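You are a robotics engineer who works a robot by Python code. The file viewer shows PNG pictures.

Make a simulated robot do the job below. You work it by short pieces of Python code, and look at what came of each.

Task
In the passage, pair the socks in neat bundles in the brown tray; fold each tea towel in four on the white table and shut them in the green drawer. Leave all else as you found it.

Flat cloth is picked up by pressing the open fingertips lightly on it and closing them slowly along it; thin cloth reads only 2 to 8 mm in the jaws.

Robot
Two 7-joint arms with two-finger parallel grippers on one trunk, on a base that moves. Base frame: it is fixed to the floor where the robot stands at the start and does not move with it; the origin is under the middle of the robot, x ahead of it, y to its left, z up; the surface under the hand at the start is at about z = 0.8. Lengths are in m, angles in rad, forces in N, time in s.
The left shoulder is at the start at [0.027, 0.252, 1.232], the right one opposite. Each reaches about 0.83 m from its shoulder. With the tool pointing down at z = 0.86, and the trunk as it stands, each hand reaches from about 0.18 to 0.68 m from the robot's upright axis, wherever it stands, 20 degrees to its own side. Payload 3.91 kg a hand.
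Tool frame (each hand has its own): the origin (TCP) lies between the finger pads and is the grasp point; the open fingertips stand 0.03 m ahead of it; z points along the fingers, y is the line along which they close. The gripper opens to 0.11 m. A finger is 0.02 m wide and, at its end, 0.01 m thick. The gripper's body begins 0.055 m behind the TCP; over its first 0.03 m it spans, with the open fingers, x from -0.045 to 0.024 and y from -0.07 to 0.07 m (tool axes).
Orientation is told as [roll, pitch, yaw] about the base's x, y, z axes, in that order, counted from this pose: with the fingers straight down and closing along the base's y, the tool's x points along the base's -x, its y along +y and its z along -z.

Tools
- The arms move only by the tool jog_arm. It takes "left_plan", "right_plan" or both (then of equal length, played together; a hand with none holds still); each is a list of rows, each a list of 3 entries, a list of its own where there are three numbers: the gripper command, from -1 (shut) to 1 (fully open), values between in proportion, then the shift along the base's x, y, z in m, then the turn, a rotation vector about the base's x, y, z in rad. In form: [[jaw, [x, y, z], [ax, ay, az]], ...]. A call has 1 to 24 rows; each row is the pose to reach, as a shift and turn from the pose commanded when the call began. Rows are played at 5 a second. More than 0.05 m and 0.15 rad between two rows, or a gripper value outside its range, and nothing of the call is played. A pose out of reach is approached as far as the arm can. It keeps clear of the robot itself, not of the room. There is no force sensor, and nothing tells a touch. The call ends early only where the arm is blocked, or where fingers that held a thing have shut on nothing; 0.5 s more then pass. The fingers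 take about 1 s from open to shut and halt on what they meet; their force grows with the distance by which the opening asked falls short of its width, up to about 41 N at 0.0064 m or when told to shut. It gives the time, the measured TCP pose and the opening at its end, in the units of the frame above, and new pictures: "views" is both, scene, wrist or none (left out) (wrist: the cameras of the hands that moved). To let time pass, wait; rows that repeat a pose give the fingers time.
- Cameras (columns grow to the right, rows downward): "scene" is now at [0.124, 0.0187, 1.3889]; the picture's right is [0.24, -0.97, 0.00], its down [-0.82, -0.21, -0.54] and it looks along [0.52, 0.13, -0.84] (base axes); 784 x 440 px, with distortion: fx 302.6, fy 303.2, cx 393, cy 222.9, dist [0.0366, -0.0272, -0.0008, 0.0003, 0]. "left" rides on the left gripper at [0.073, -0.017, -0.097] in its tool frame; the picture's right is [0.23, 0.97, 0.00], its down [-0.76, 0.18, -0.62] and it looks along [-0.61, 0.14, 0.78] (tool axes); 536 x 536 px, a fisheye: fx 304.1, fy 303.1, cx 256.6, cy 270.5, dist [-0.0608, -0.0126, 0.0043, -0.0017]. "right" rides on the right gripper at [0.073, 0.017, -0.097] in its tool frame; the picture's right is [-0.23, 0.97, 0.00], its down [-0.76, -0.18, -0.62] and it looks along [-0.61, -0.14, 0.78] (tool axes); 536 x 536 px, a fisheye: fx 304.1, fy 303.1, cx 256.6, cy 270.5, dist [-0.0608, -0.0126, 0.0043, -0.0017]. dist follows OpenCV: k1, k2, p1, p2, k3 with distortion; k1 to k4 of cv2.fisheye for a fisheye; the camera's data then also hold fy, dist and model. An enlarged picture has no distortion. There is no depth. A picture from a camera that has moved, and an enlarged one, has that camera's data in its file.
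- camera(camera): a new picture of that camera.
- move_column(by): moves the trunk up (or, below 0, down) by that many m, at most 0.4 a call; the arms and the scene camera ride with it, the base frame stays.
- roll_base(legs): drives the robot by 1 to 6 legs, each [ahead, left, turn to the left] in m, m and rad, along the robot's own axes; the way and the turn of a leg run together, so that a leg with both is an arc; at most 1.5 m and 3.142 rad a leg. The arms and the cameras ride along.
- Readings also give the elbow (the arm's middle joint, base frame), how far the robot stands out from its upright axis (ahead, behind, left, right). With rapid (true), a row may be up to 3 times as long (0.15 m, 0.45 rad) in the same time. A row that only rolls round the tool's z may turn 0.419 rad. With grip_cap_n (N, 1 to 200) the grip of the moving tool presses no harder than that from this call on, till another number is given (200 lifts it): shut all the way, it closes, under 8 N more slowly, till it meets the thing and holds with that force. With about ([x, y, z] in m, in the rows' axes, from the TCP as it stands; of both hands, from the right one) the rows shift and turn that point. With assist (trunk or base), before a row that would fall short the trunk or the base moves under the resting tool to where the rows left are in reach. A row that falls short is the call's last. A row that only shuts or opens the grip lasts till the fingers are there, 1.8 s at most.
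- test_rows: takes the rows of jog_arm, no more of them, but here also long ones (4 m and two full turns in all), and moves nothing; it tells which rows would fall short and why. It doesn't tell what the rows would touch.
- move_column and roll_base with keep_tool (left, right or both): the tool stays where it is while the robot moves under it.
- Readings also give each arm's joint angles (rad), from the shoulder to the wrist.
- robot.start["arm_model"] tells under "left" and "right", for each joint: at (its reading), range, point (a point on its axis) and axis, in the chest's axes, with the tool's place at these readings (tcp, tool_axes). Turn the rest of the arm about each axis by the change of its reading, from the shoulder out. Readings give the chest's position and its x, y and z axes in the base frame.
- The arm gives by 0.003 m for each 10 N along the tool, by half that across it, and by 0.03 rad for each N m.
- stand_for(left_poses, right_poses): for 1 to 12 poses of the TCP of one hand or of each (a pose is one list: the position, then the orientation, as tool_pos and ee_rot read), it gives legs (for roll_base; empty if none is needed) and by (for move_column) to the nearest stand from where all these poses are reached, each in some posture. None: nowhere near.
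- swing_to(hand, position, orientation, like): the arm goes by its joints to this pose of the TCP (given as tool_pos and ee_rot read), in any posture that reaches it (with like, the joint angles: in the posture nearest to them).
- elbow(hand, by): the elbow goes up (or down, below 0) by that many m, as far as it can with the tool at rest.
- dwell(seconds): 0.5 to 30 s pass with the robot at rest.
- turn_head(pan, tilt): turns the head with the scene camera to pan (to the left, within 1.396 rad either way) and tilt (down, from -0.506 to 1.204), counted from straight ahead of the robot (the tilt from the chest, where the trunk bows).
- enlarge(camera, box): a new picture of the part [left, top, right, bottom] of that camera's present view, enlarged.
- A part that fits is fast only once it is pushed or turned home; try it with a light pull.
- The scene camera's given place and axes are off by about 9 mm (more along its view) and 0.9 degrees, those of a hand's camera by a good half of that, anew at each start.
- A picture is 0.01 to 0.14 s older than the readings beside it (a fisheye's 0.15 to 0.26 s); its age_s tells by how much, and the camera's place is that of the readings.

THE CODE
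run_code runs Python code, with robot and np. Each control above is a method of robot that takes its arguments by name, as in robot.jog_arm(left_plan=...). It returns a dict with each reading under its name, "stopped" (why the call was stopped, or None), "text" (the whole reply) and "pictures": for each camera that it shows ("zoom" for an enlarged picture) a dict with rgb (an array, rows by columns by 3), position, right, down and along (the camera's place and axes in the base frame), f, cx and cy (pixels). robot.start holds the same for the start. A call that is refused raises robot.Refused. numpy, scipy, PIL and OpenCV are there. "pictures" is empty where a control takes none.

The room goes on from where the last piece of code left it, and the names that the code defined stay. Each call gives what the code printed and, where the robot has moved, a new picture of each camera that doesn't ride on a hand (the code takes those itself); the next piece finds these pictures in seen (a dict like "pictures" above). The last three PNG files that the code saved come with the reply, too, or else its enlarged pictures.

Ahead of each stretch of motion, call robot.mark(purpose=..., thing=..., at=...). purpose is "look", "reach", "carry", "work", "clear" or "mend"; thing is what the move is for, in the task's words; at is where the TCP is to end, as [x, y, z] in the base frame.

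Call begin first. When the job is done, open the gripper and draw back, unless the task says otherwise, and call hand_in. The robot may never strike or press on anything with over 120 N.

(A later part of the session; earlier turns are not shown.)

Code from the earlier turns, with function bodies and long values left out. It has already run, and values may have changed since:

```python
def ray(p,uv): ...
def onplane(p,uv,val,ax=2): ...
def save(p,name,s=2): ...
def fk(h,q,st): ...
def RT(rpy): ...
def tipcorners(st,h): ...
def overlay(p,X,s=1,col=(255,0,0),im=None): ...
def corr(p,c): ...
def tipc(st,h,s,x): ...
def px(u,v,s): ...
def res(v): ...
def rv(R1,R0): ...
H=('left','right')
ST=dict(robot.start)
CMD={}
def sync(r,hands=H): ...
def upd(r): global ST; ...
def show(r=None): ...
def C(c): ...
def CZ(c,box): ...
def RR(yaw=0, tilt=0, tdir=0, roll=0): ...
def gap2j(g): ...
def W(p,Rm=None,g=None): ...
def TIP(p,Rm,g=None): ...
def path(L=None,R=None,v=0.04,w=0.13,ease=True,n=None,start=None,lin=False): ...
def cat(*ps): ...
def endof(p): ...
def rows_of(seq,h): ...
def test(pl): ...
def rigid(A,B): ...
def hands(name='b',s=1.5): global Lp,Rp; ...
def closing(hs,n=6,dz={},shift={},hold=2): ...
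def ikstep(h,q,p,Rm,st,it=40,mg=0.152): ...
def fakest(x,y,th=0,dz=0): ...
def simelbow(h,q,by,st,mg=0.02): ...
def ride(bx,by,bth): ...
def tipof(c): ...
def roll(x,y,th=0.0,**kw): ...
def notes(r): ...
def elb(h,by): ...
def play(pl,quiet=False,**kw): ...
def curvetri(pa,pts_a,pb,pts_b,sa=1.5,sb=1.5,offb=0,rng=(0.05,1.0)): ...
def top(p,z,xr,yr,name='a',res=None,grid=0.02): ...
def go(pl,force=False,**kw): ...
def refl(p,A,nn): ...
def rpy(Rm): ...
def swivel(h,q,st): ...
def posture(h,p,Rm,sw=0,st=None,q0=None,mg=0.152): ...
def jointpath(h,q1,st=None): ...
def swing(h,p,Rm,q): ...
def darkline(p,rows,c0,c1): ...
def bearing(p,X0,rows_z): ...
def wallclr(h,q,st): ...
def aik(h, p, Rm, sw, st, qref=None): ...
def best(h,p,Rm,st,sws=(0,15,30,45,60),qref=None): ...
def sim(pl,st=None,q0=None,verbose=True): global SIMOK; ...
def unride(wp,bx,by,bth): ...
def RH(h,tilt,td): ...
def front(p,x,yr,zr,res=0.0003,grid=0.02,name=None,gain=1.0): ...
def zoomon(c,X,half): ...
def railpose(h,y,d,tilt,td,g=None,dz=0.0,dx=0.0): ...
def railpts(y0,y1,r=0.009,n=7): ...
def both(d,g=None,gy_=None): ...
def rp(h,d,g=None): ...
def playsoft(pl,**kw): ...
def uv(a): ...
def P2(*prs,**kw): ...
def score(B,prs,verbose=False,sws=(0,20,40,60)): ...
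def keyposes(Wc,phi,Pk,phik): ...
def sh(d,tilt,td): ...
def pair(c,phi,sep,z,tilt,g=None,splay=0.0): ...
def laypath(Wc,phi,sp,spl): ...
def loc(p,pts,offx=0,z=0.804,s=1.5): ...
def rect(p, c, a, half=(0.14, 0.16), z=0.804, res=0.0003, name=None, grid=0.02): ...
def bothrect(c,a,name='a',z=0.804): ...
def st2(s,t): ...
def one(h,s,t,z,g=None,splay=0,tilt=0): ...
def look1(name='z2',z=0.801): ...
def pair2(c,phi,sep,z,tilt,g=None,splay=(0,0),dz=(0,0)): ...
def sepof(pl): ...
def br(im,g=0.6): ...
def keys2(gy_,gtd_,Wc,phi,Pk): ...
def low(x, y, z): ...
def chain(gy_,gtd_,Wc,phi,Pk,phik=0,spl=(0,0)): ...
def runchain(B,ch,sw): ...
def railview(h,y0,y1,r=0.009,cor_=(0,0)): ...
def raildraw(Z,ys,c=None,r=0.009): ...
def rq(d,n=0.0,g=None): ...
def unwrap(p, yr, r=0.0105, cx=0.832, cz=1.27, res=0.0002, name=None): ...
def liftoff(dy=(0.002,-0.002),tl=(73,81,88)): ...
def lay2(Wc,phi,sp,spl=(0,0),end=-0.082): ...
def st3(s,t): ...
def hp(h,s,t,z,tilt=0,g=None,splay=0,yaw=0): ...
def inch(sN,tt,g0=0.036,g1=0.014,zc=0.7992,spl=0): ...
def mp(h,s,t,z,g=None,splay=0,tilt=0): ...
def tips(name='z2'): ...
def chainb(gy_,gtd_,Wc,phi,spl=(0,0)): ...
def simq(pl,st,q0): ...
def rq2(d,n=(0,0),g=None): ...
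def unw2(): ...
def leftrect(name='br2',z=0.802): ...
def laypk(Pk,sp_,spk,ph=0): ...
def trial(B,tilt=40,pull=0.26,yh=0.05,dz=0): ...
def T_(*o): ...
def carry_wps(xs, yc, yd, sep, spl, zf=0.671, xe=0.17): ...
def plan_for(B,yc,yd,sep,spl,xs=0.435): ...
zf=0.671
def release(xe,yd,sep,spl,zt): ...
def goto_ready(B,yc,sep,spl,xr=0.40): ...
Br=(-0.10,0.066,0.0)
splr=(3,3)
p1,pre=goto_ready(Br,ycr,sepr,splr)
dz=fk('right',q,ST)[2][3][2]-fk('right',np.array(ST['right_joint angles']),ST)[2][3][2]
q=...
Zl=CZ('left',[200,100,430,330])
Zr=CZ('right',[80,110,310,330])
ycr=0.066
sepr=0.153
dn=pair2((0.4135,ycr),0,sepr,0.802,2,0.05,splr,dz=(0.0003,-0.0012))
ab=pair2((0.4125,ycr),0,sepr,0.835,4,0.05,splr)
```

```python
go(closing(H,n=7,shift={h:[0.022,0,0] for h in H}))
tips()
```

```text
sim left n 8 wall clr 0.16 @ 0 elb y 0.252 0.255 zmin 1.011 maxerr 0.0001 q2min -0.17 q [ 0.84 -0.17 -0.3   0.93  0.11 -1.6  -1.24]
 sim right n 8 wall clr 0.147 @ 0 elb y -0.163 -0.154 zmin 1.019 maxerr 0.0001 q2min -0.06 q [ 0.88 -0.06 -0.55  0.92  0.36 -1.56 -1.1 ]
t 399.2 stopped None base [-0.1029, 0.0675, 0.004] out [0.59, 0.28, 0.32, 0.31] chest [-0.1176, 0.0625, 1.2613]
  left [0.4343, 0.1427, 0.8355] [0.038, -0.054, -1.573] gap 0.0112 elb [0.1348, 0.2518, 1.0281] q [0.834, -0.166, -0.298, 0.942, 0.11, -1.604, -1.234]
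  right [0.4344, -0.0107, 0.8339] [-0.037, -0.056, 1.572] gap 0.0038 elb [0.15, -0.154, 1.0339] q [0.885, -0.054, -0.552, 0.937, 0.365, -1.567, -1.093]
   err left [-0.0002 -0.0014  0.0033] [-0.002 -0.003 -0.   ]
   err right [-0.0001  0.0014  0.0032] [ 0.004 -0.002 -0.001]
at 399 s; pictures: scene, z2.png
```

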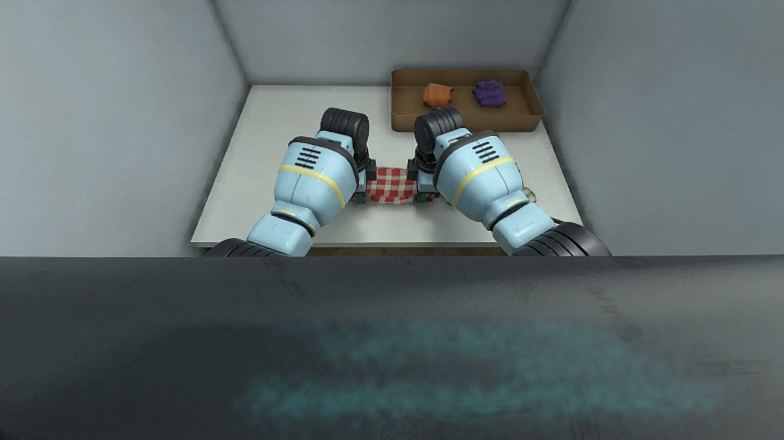

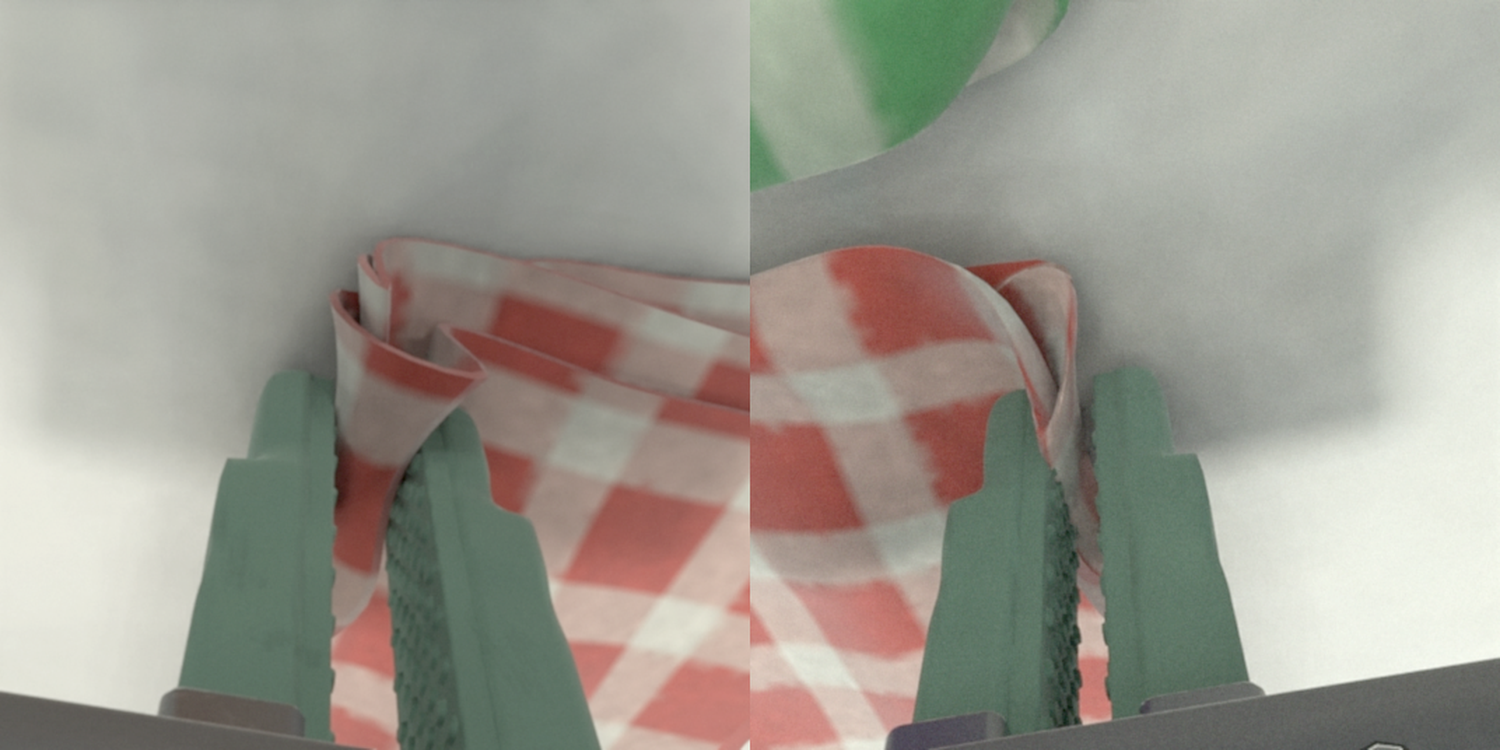

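```python
ydr=0.054;xs=0.435
robot.mark(purpose='carry',thing='red tea towel',at=[0.16,ydr-sepr/2,0.715])
go(P2(pair2((xs+0.004,ycr),0,sepr,0.835,10,None,splr),v=0.014))
tips()
```

```text
sim left n 4 wall clr 0.16 @ 0 elb y 0.254 0.26 zmin 1.007 maxerr 0.0002 q2min -0.16 q [ 0.75 -0.14 -0.33  1.19  0.07 -1.63 -1.21]
 sim right n 4 wall clr 0.147 @ 0 elb y -0.172 -0.158 zmin 1.017 maxerr 0.0002 q2min -0.04 q [ 0.81 -0.   -0.57  1.19  0.31 -1.6  -1.04]
t 400.5 stopped None base [-0.1029, 0.0675, 0.004] out [0.58, 0.28, 0.31, 0.32] chest [-0.1166, 0.0625, 1.2611]
  left [0.4337, 0.1441, 0.8643] [0.171, -0.054, -1.579] gap 0.0104 elb [0.1149, 0.26, 1.0069] q [0.745, -0.138, -0.328, 1.19, 0.075, -1.634, -1.215]
  right [0.4344, -0.012, 0.8652] [-0.175, -0.052, 1.58] gap 0.0031 elb [0.1341, -0.1721, 1.016] q [0.815, 0.0, -0.574, 1.192, 0.312, -1.6, -1.033]
   err left [-0.0001  0.     -0.0002] [-0.002  0.004  0.001]
   err right [0.0006 0.0001 0.0007] [ 0. -0.  0.]
at 400 s; pictures: scene, z2.png
```

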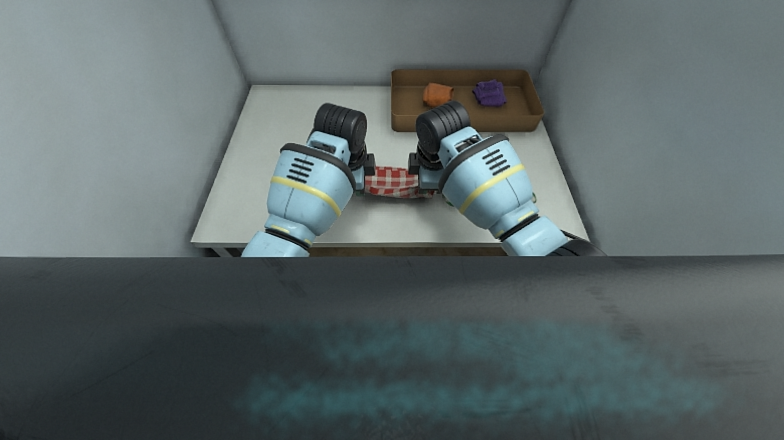

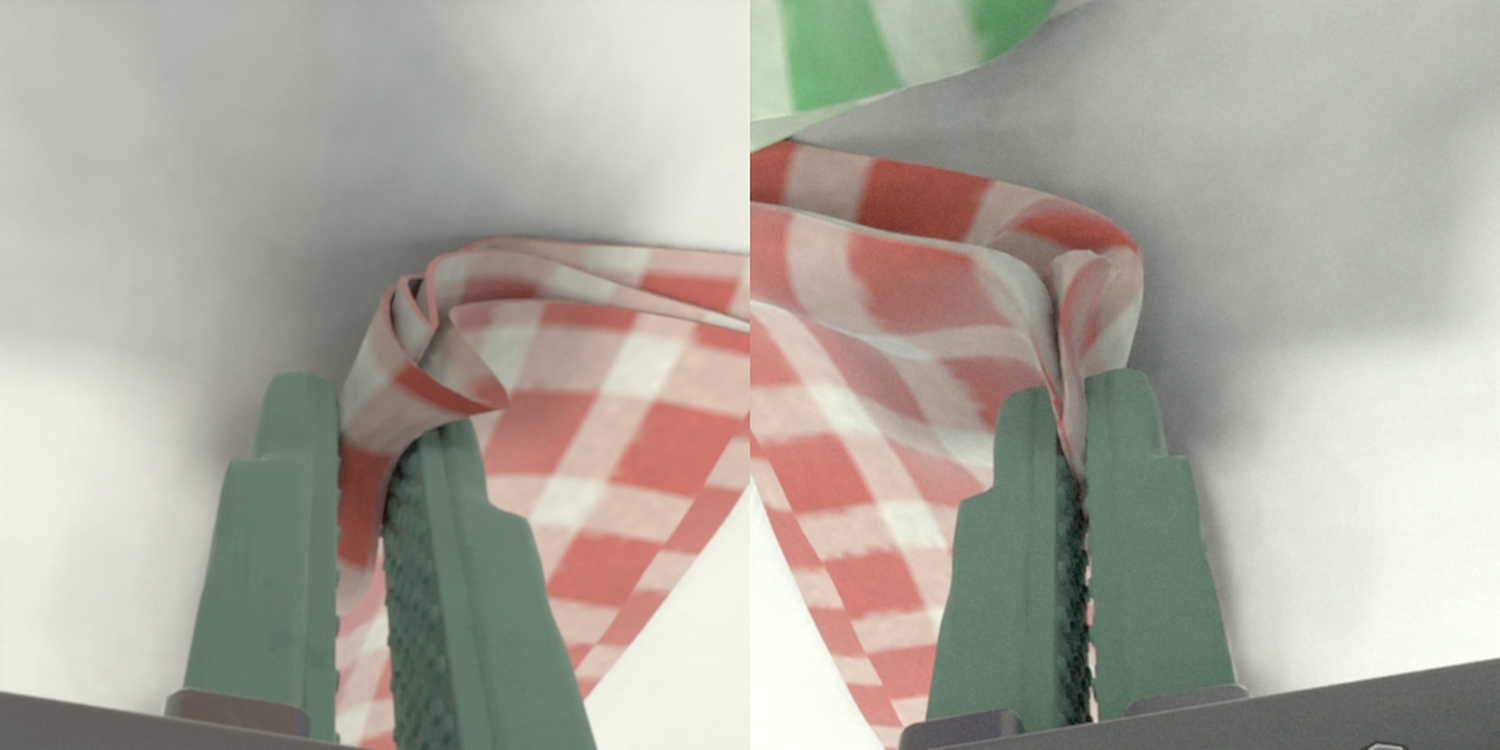

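```python
go(P2(pair2((xs+0.002,ycr+0.008),0,sepr,0.875,19,None,splr),pair2((xs-0.03,ycr+0.008),0,sepr,0.905,24,None,splr),v=0.02))
Zr=CZ('right',[120,100,380,320]);Zl=CZ('left',[176,90,436,310])
save(br(np.hstack([Zl['rgb'],Zr['rgb']])),'z2',1.4)
```

```text
sim left n 6 wall clr 0.16 @ 0 elb y 0.264 0.279 zmin 0.969 maxerr 0.0002 q2min -0.13 q [ 0.56 -0.07 -0.4   1.71 -0.01 -1.72 -1.18]
 sim right n 6 wall clr 0.126 @ 5 elb y -0.198 -0.174 zmin 0.986 maxerr 0.0002 q2min 0.01 q [ 0.68  0.08 -0.63  1.68  0.18 -1.7  -0.91]
t 402.2 stopped None base [-0.1029, 0.0675, 0.004] out [0.52, 0.28, 0.31, 0.32] chest [-0.1163, 0.0626, 1.2609]
  left [0.393, 0.1524, 0.9322] [0.419, -0.045, -1.59] gap 0.0077 elb [0.0651, 0.2771, 0.9691] q [0.559, -0.082, -0.391, 1.705, -0.024, -1.724, -1.185]
  right [0.3925, -0.0035, 0.9323] [-0.419, -0.049, 1.593] gap 0.0031 elb [0.0989, -0.1981, 0.9861] q [0.681, 0.082, -0.637, 1.681, 0.187, -1.703, -0.909]
   err left [ 0.0002  0.0003 -0.0002] [0.003 0.    0.002]
   err right [-0.0003  0.0006 -0.0001] [0.001 0.    0.001]
at 402 s; pictures: scene, z2.png
```

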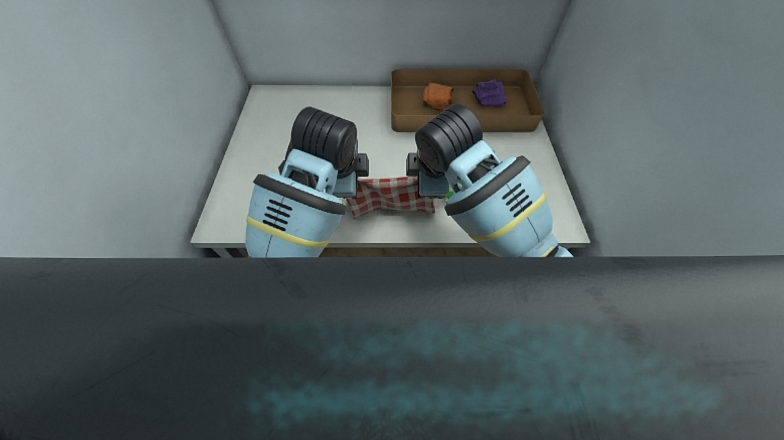

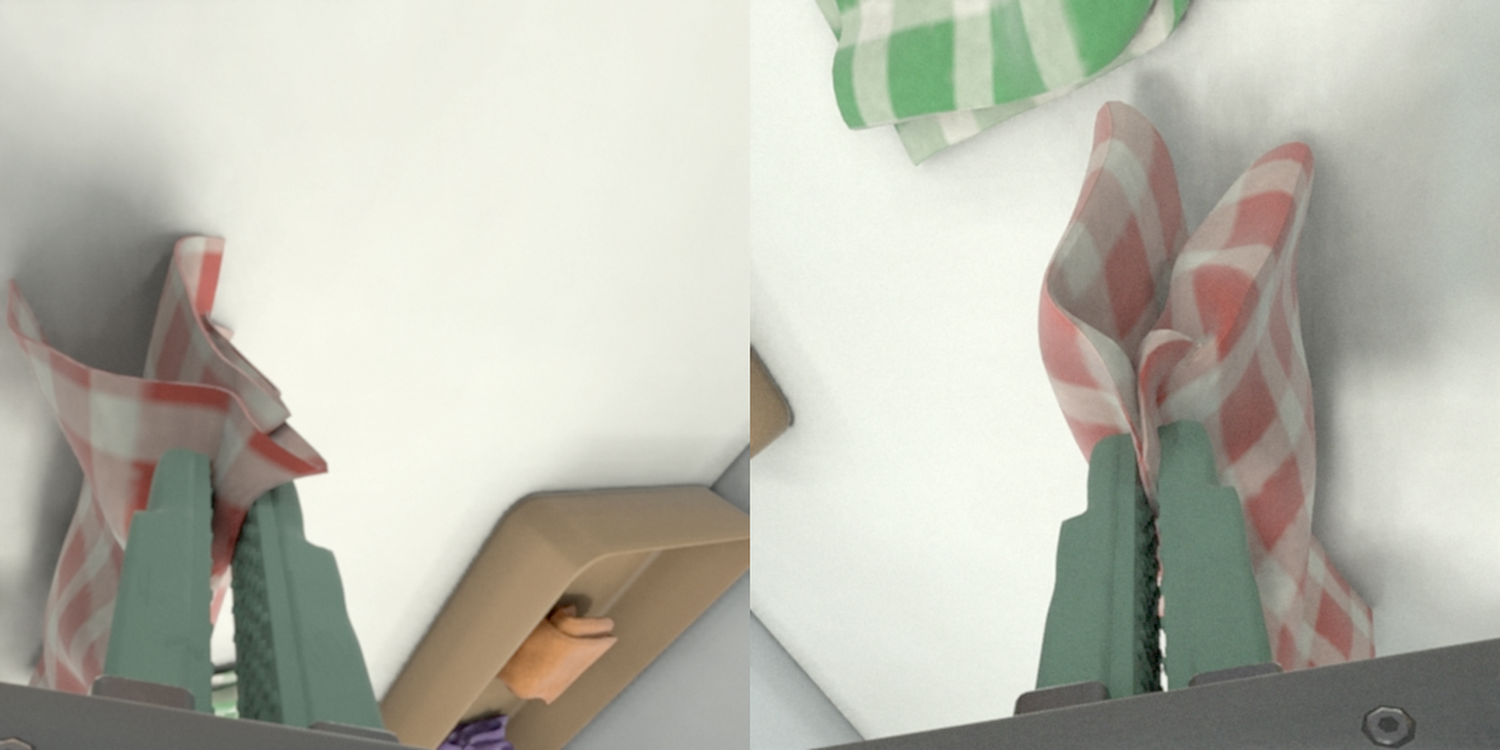

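```python
Zl=CZ('left',[165,130,315,280]);Zs=CZ('scene',[330,165,450,230])
save(br(Zl['rgb']),'z1',2);save(br(Zs['rgb']),'z3',1.5)
```

```text
at 403 s; pictures: z1.png, z3.png
```

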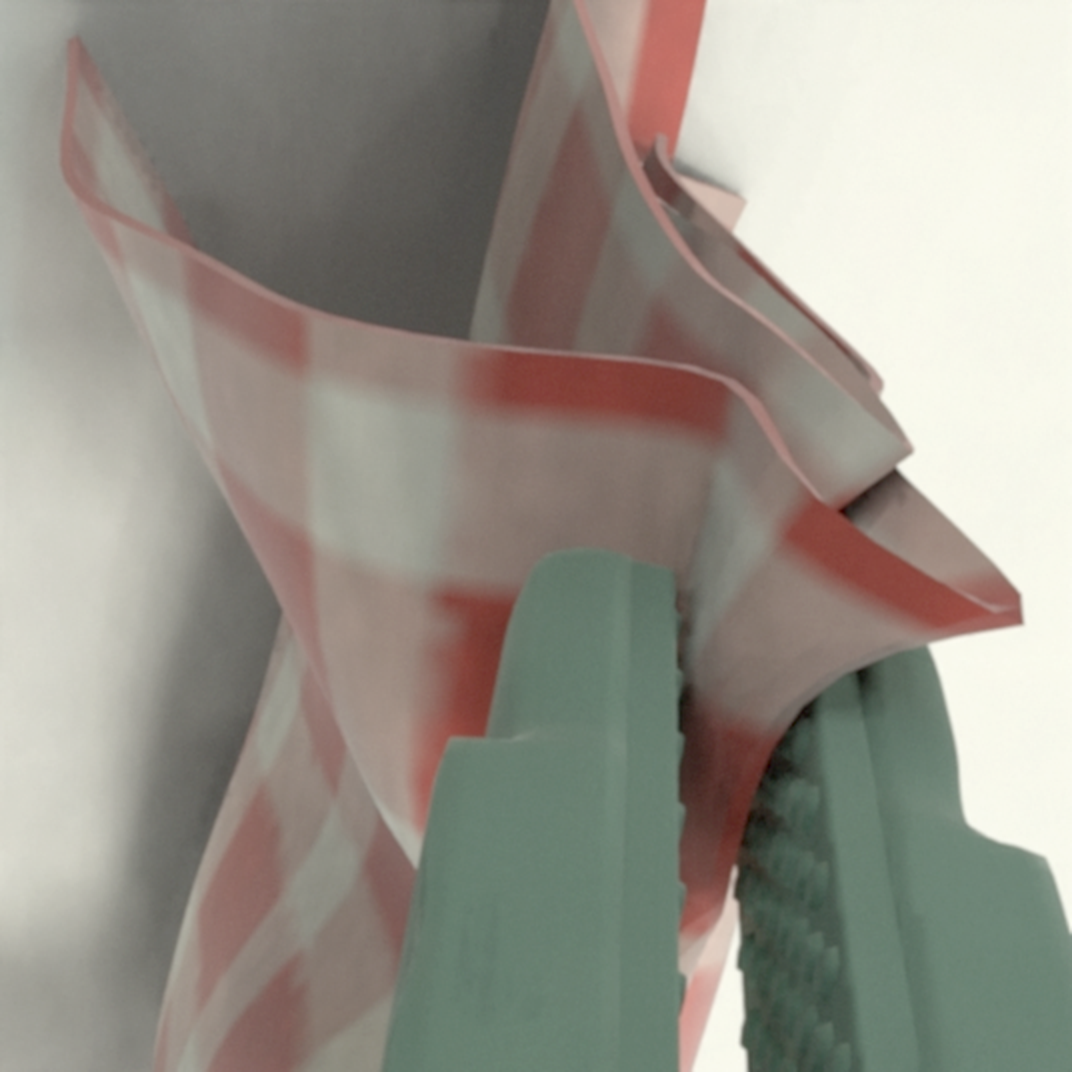

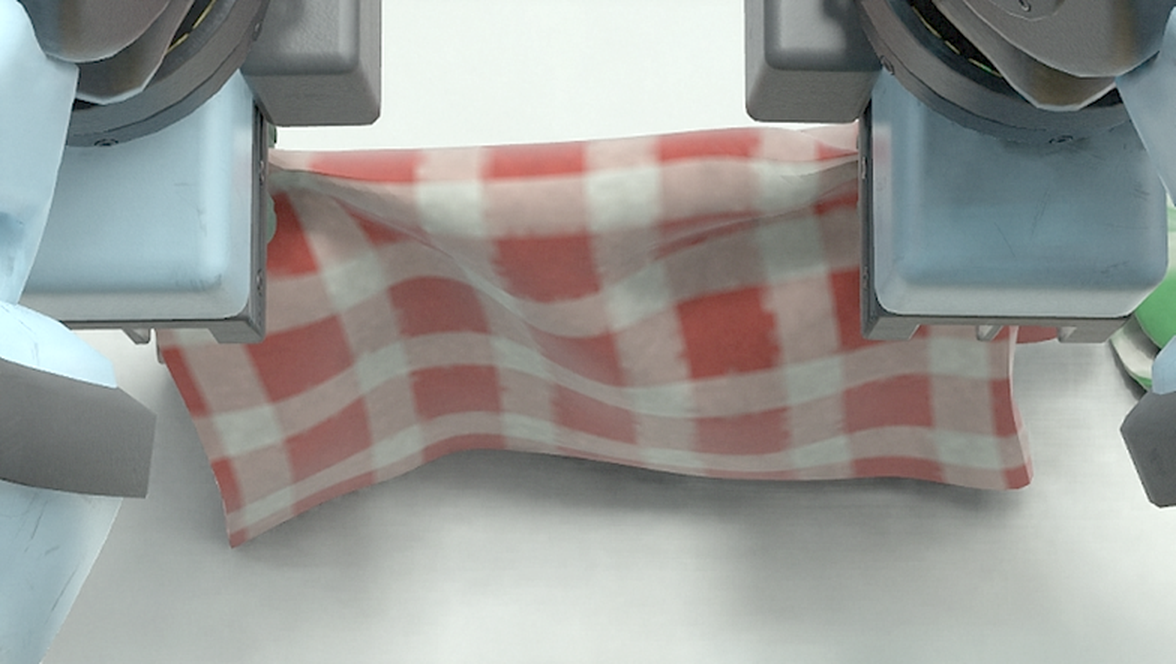

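```python
print(onplane(Zl,np.array([(908,450)])/2,0.184,1).round(3),onplane(Zl,np.array([(1020,605)])/2,0.174,1).round(3))
wp=[pair2((0.365,0.068),0,sepr,0.875,26,None,splr),pair2((0.31,0.059),0,sepr,0.84,26,None,splr),pair2((0.25,ydr),0,sepr,0.806,25,None,splr)]
go(P2(*wp,v=0.022))
hands('b')
```

```text
[[0.396 0.184 0.93 ]] [[0.408 0.174 0.93 ]]
 sim left n 10 wall clr 0.16 @ 9 elb y 0.279 0.303 zmin 0.924 maxerr 0.0001 q2min -0.08 q [ 0.07  0.01 -0.58  1.99 -0.21 -1.53 -1.04]
 sim right n 10 wall clr 0.065 @ 9 elb y -0.259 -0.203 zmin 0.936 maxerr 0.0001 q2min 0.1 q [ 0.23  0.27 -0.78  2.03 -0.02 -1.56 -0.76]
t 405.6 stopped None base [-0.1029, 0.0675, 0.004] out [0.37, 0.28, 0.33, 0.39] chest [-0.1156, 0.0625, 1.2604]
  left [0.2375, 0.1325, 0.8327] [0.438, -0.049, -1.592] gap 0.0077 elb [-0.084, 0.3181, 0.9237] q [0.101, 0.063, -0.623, 1.995, -0.175, -1.541, -0.983]
  right [0.2371, -0.0238, 0.8328] [-0.436, -0.049, 1.592] gap 0.0031 elb [-0.044, -0.2567, 0.9351] q [0.223, 0.269, -0.77, 2.03, -0.021, -1.56, -0.763]
   err left [ 0.0002  0.0004 -0.0005] [-0.002 -0.001  0.001]
   err right [-0.0002  0.0003 -0.0004] [ 0.002  0.001 -0.001]
at 406 s; pictures: scene, b.png
```

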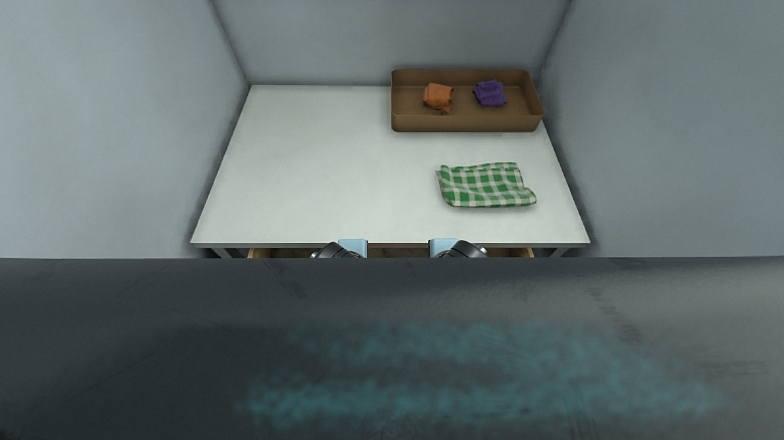

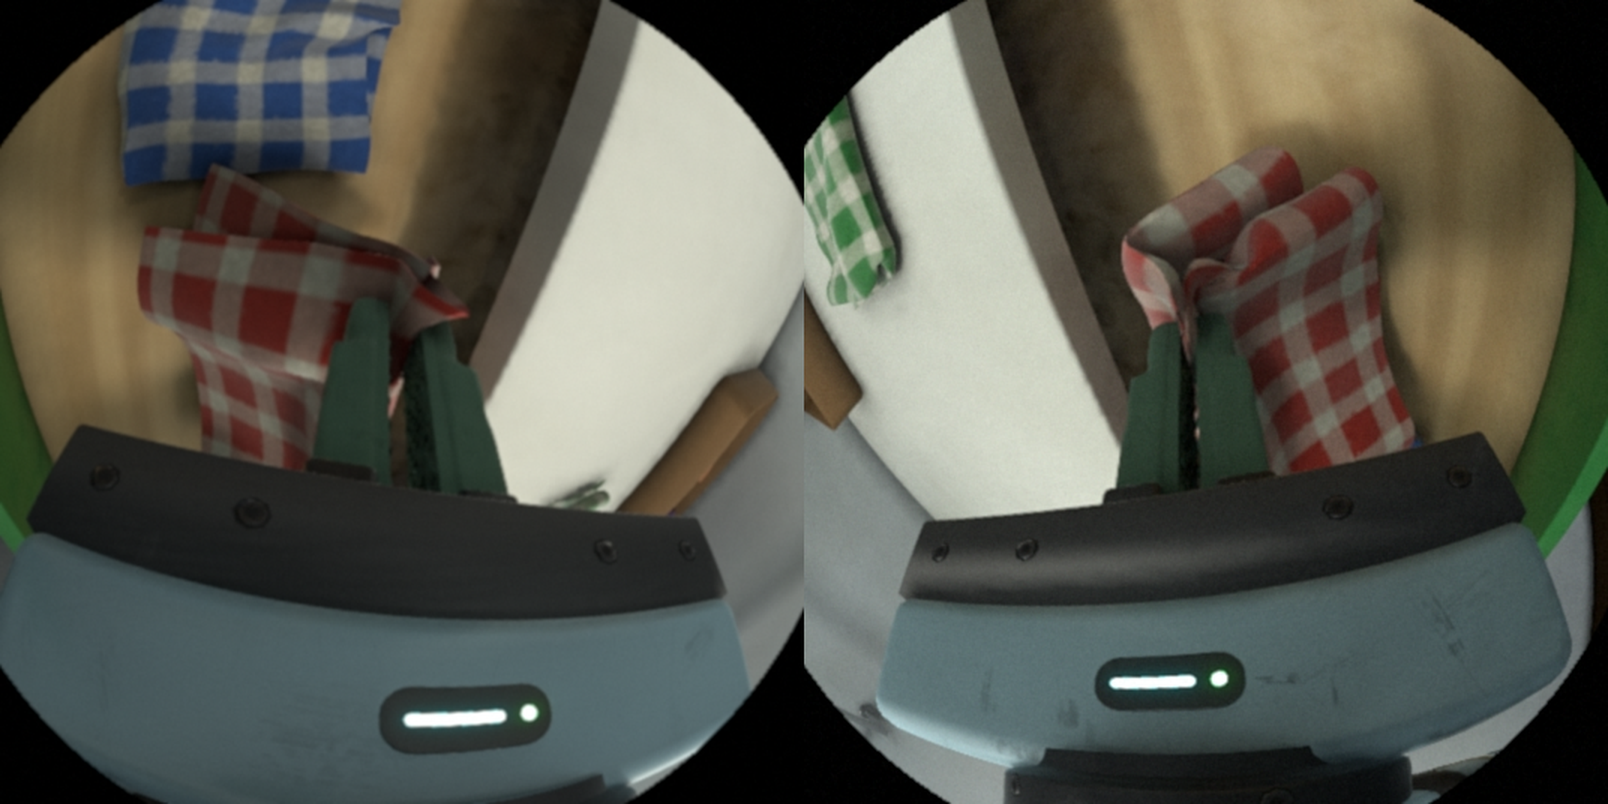

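```python
Zl=CZ('left',[70,80,340,330]);Zr=CZ('right',[180,80,440,330])
save(br(Zl['rgb']),'z1',2);save(br(Zr['rgb']),'z2',2)
print(Zl['position'],Zr['position'])
```

```text
[0.1821 0.2047 0.9066] [ 0.182  -0.1054  0.913 ]
at 408 s; pictures: z1.png, z2.png
```

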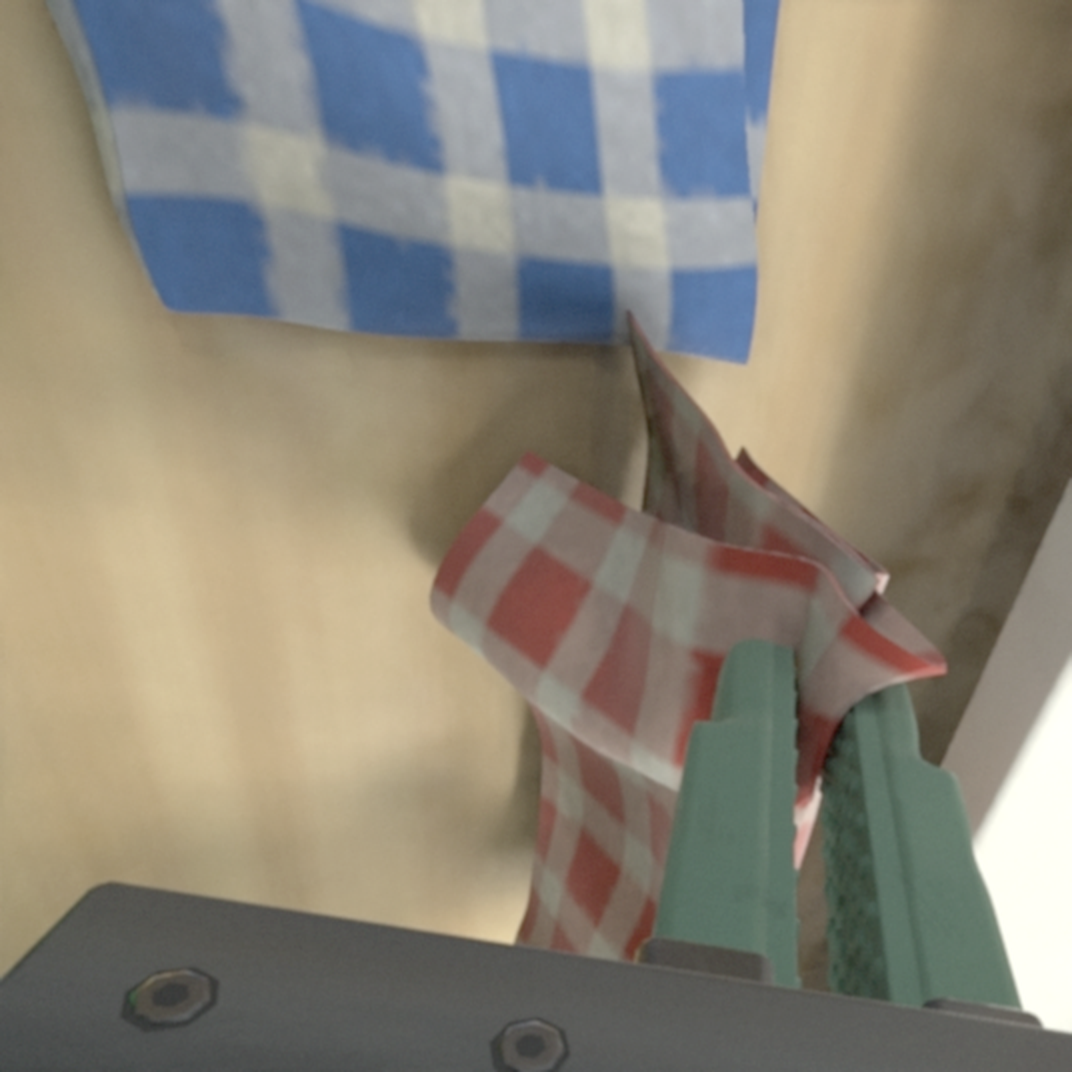

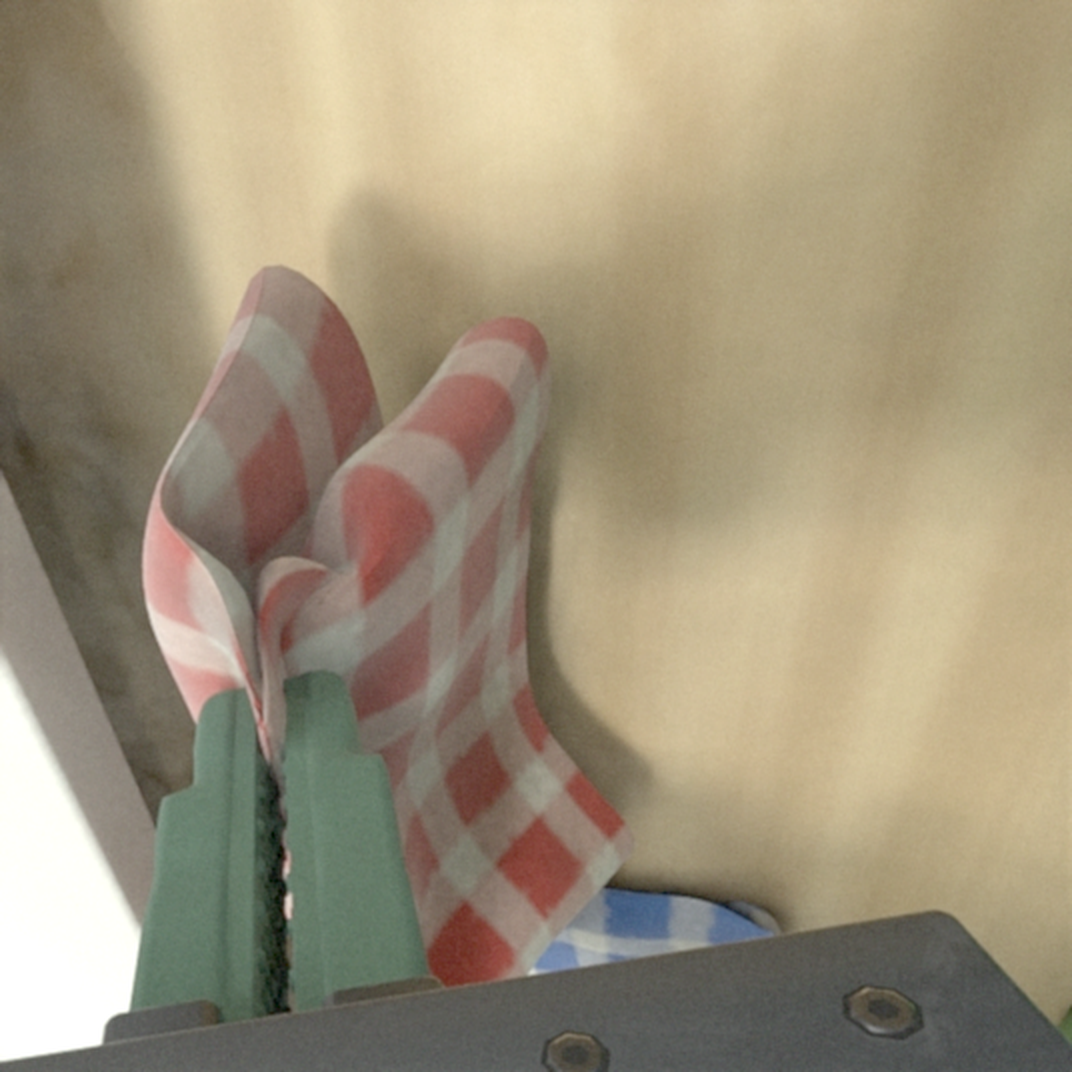

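```python
k=0.5
T_((Zl,(433,600)),(Zr,(628,826)));T_((Zl,(527,455)),(Zr,(622,870)))
for z in (0.71,0.70,0.69): print(z,onplane(Zl,np.array([(527,455),(629,311),(743,450)])/2,z).round(3).tolist(),onplane(Zr,np.array([(515,320),(275,268)])/2,z).round(3).tolist())
Lp=C('left');P_,R_=np.array(ST['left_tool_pos']),RT(ST['left_ee_rot'])
for u in [(82,425),(28,528),(697,518),(727,592),(748,690)]:
    d=R_.T@ray(Lp,np.array(u)/1.5)[0];o=R_.T@(Lp['position']-P_);t=(0.024-o[0])/d[0];print(u,(o+t*d).round(3))
```

```text
[0.2043 0.0894 0.697 ] [0.0014 0.0014]
[0.218  0.1234 0.6849] [0.0097 0.0097]
0.71 [[0.223, 0.133, 0.71], [0.243, 0.164, 0.71], [0.275, 0.138, 0.71]] [[0.23, -0.058, 0.71], [0.281, -0.075, 0.71]]
0.7 [[0.225, 0.129, 0.7], [0.246, 0.162, 0.7], [0.279, 0.135, 0.7]] [[0.232, -0.055, 0.7], [0.286, -0.073, 0.7]]
0.69 [[0.227, 0.125, 0.69], [0.249, 0.16, 0.69], [0.284, 0.132, 0.69]] [[0.235, -0.053, 0.69], [0.291, -0.072, 0.69]]
(82, 425) [ 0.024 -0.052 -0.056]
(28, 528) [ 0.024 -0.052 -0.074]
(697, 518) [ 0.024  0.052 -0.055]
(727, 592) [ 0.024  0.052 -0.073]
(748, 690) [ 0.024  0.051 -0.094]
at 408 s; pictures: none, as the robot has not moved
```

```python
xe=0.143;ydr=0.056
wa=[pair2((0.287,ydr),0,sepr,0.80,33,None,splr),pair2((0.301,ydr),0,sepr,0.783,36,None,splr)]
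wb=[pair2((0.292,ydr),0,sepr,0.772,34,None,splr),pair2((0.255,ydr),0,sepr,0.750,28,None,splr),pair2((0.198,ydr),0,sepr,0.717,18,None,splr),pair2((xe,ydr),0,sepr,zf+0.015,9,None,splr)]
pa=P2(*wa,v=0.016)
pl=cat(pa,P2(*wb,v=0.022,start=endof(pa)))
go(pl)
hands('b')
```

```text
sim left n 14 wall clr 0.135 @ 8 elb y 0.319 0.328 zmin 0.924 maxerr 0.0002 q2min 0.07 q [-0.06  0.09 -0.64  1.81 -0.09 -1.43 -0.94]
 sim right n 14 wall clr 0.064 @ 11 elb y -0.26 -0.258 zmin 0.931 maxerr 0.0002 q2min 0.27 q [ 0.06  0.28 -0.82  1.83  0.05 -1.43 -0.72]
t 411.6 stopped None base [-0.1029, 0.0675, 0.004] out [0.29, 0.28, 0.34, 0.39] chest [-0.1174, 0.0624, 1.2616]
  left [0.1382, 0.1342, 0.7157] [0.155, -0.054, -1.583] gap 0.0077 elb [-0.1281, 0.3408, 0.9269] q [-0.03, 0.138, -0.688, 1.799, -0.049, -1.436, -0.881]
  right [0.1387, -0.0215, 0.7166] [-0.163, -0.054, 1.579] gap 0.0031 elb [-0.0968, -0.2611, 0.933] q [0.061, 0.283, -0.822, 1.827, 0.056, -1.426, -0.716]
   err left [-0.0001  0.0001  0.0001] [-0.002  0.002 -0.004]
   err right [0.0004 0.0006 0.001 ] [ 0.002 -0.006 -0.   ]
at 412 s; pictures: scene, b.png
```

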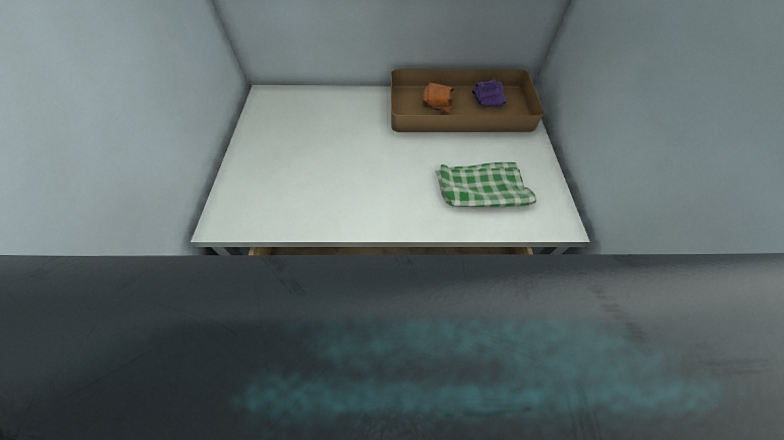

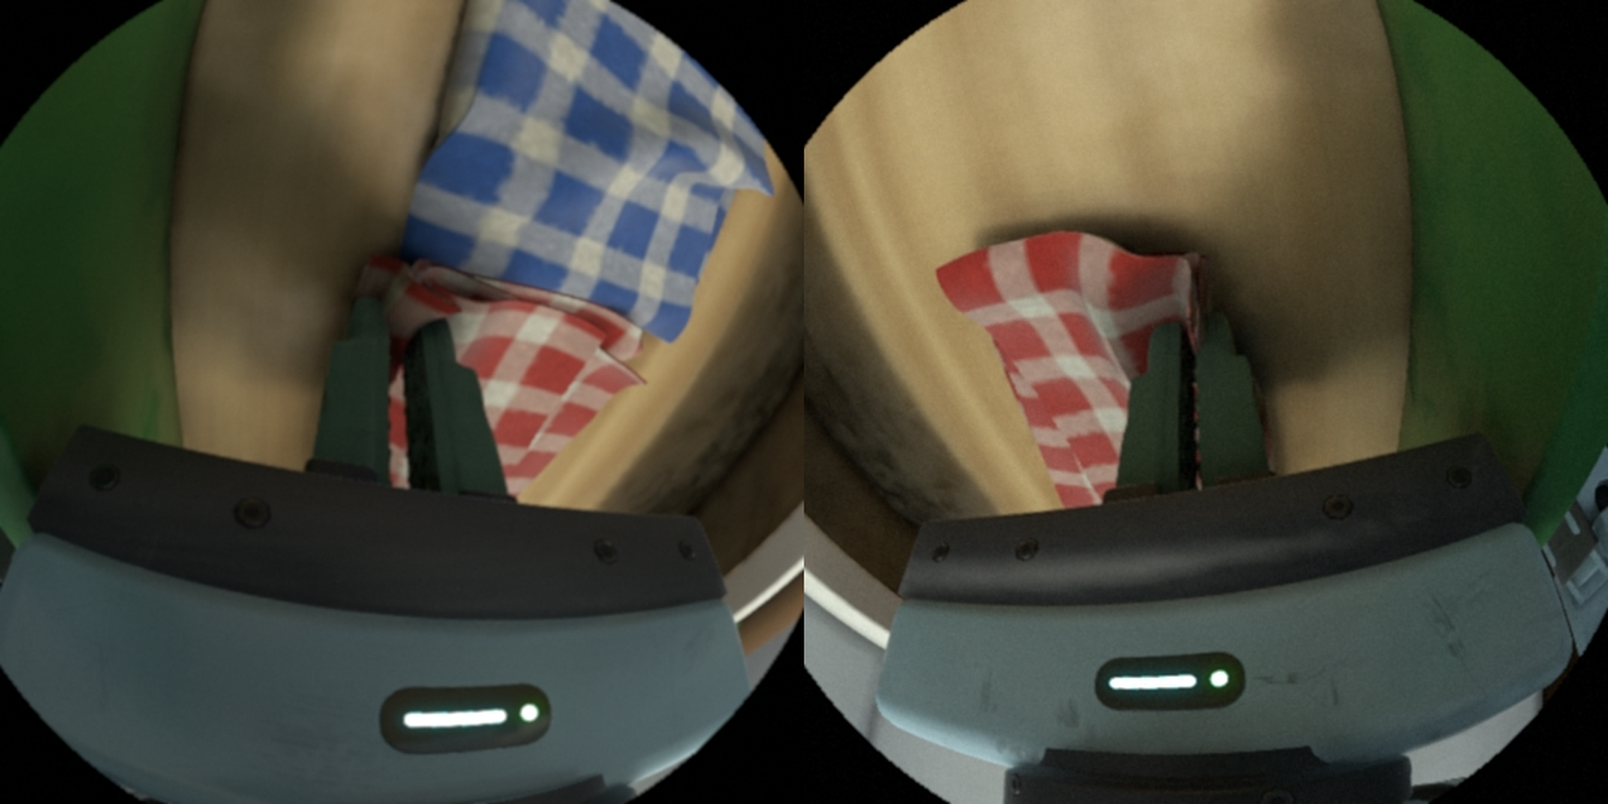

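```python
Zl=CZ('left',[225,130,455,350]);Zr=CZ('right',[70,130,300,350])
save(br(Zl['rgb'],0.7),'z3',2)
top(Zl,0.678,(0.10,0.31),(-0.09,0.20),'z1');top(Zr,0.678,(0.10,0.31),(-0.09,0.20),'z2');
```

```text
at 412 s; pictures: z3.png, z1.png, z2.png
```

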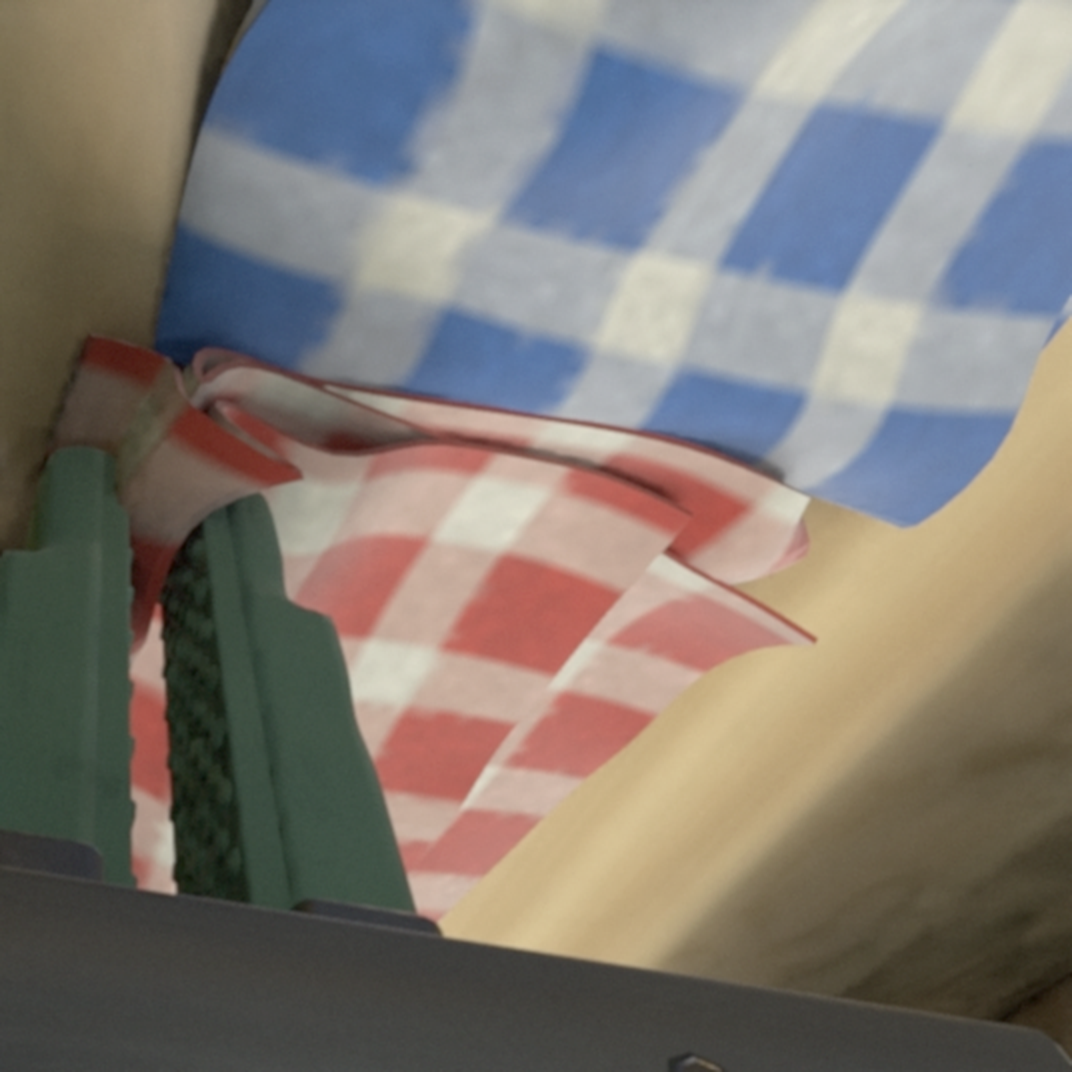

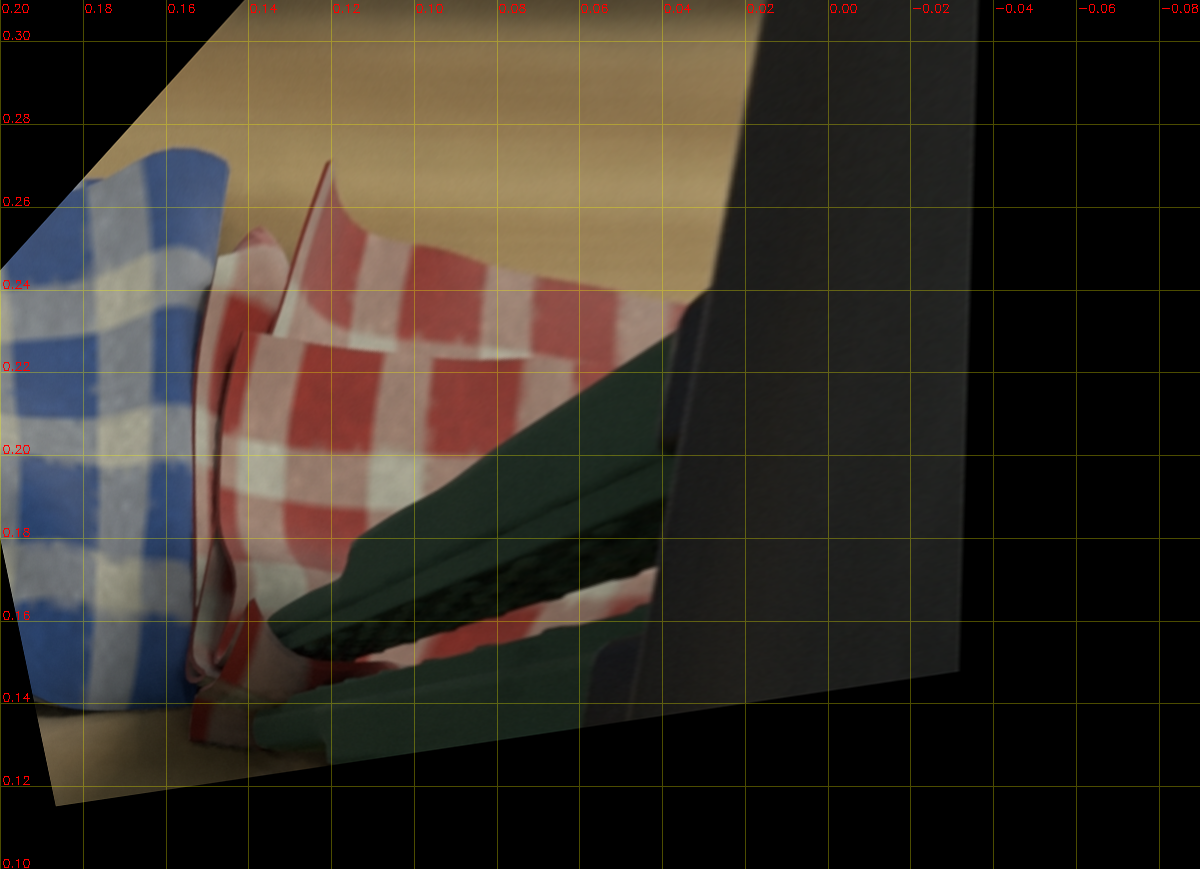

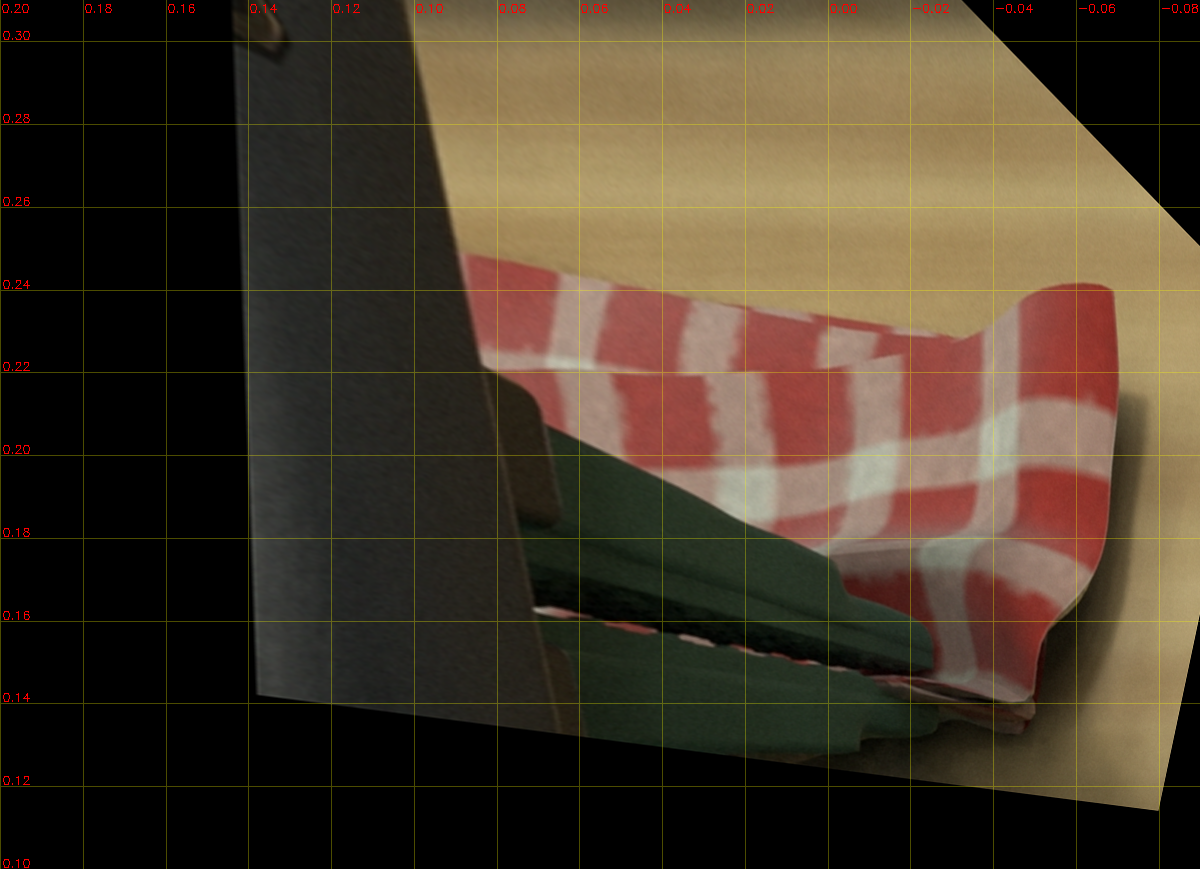

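```python
Zc=CZ('left',[375,190,450,270]);save(br(Zc['rgb'],0.8),'z3',2)
Zc2=CZ('left',[230,160,330,240]);save(br(Zc2['rgb'],0.7),'z2',2)
```

```text
at 412 s; pictures: z3.png, z2.png
```

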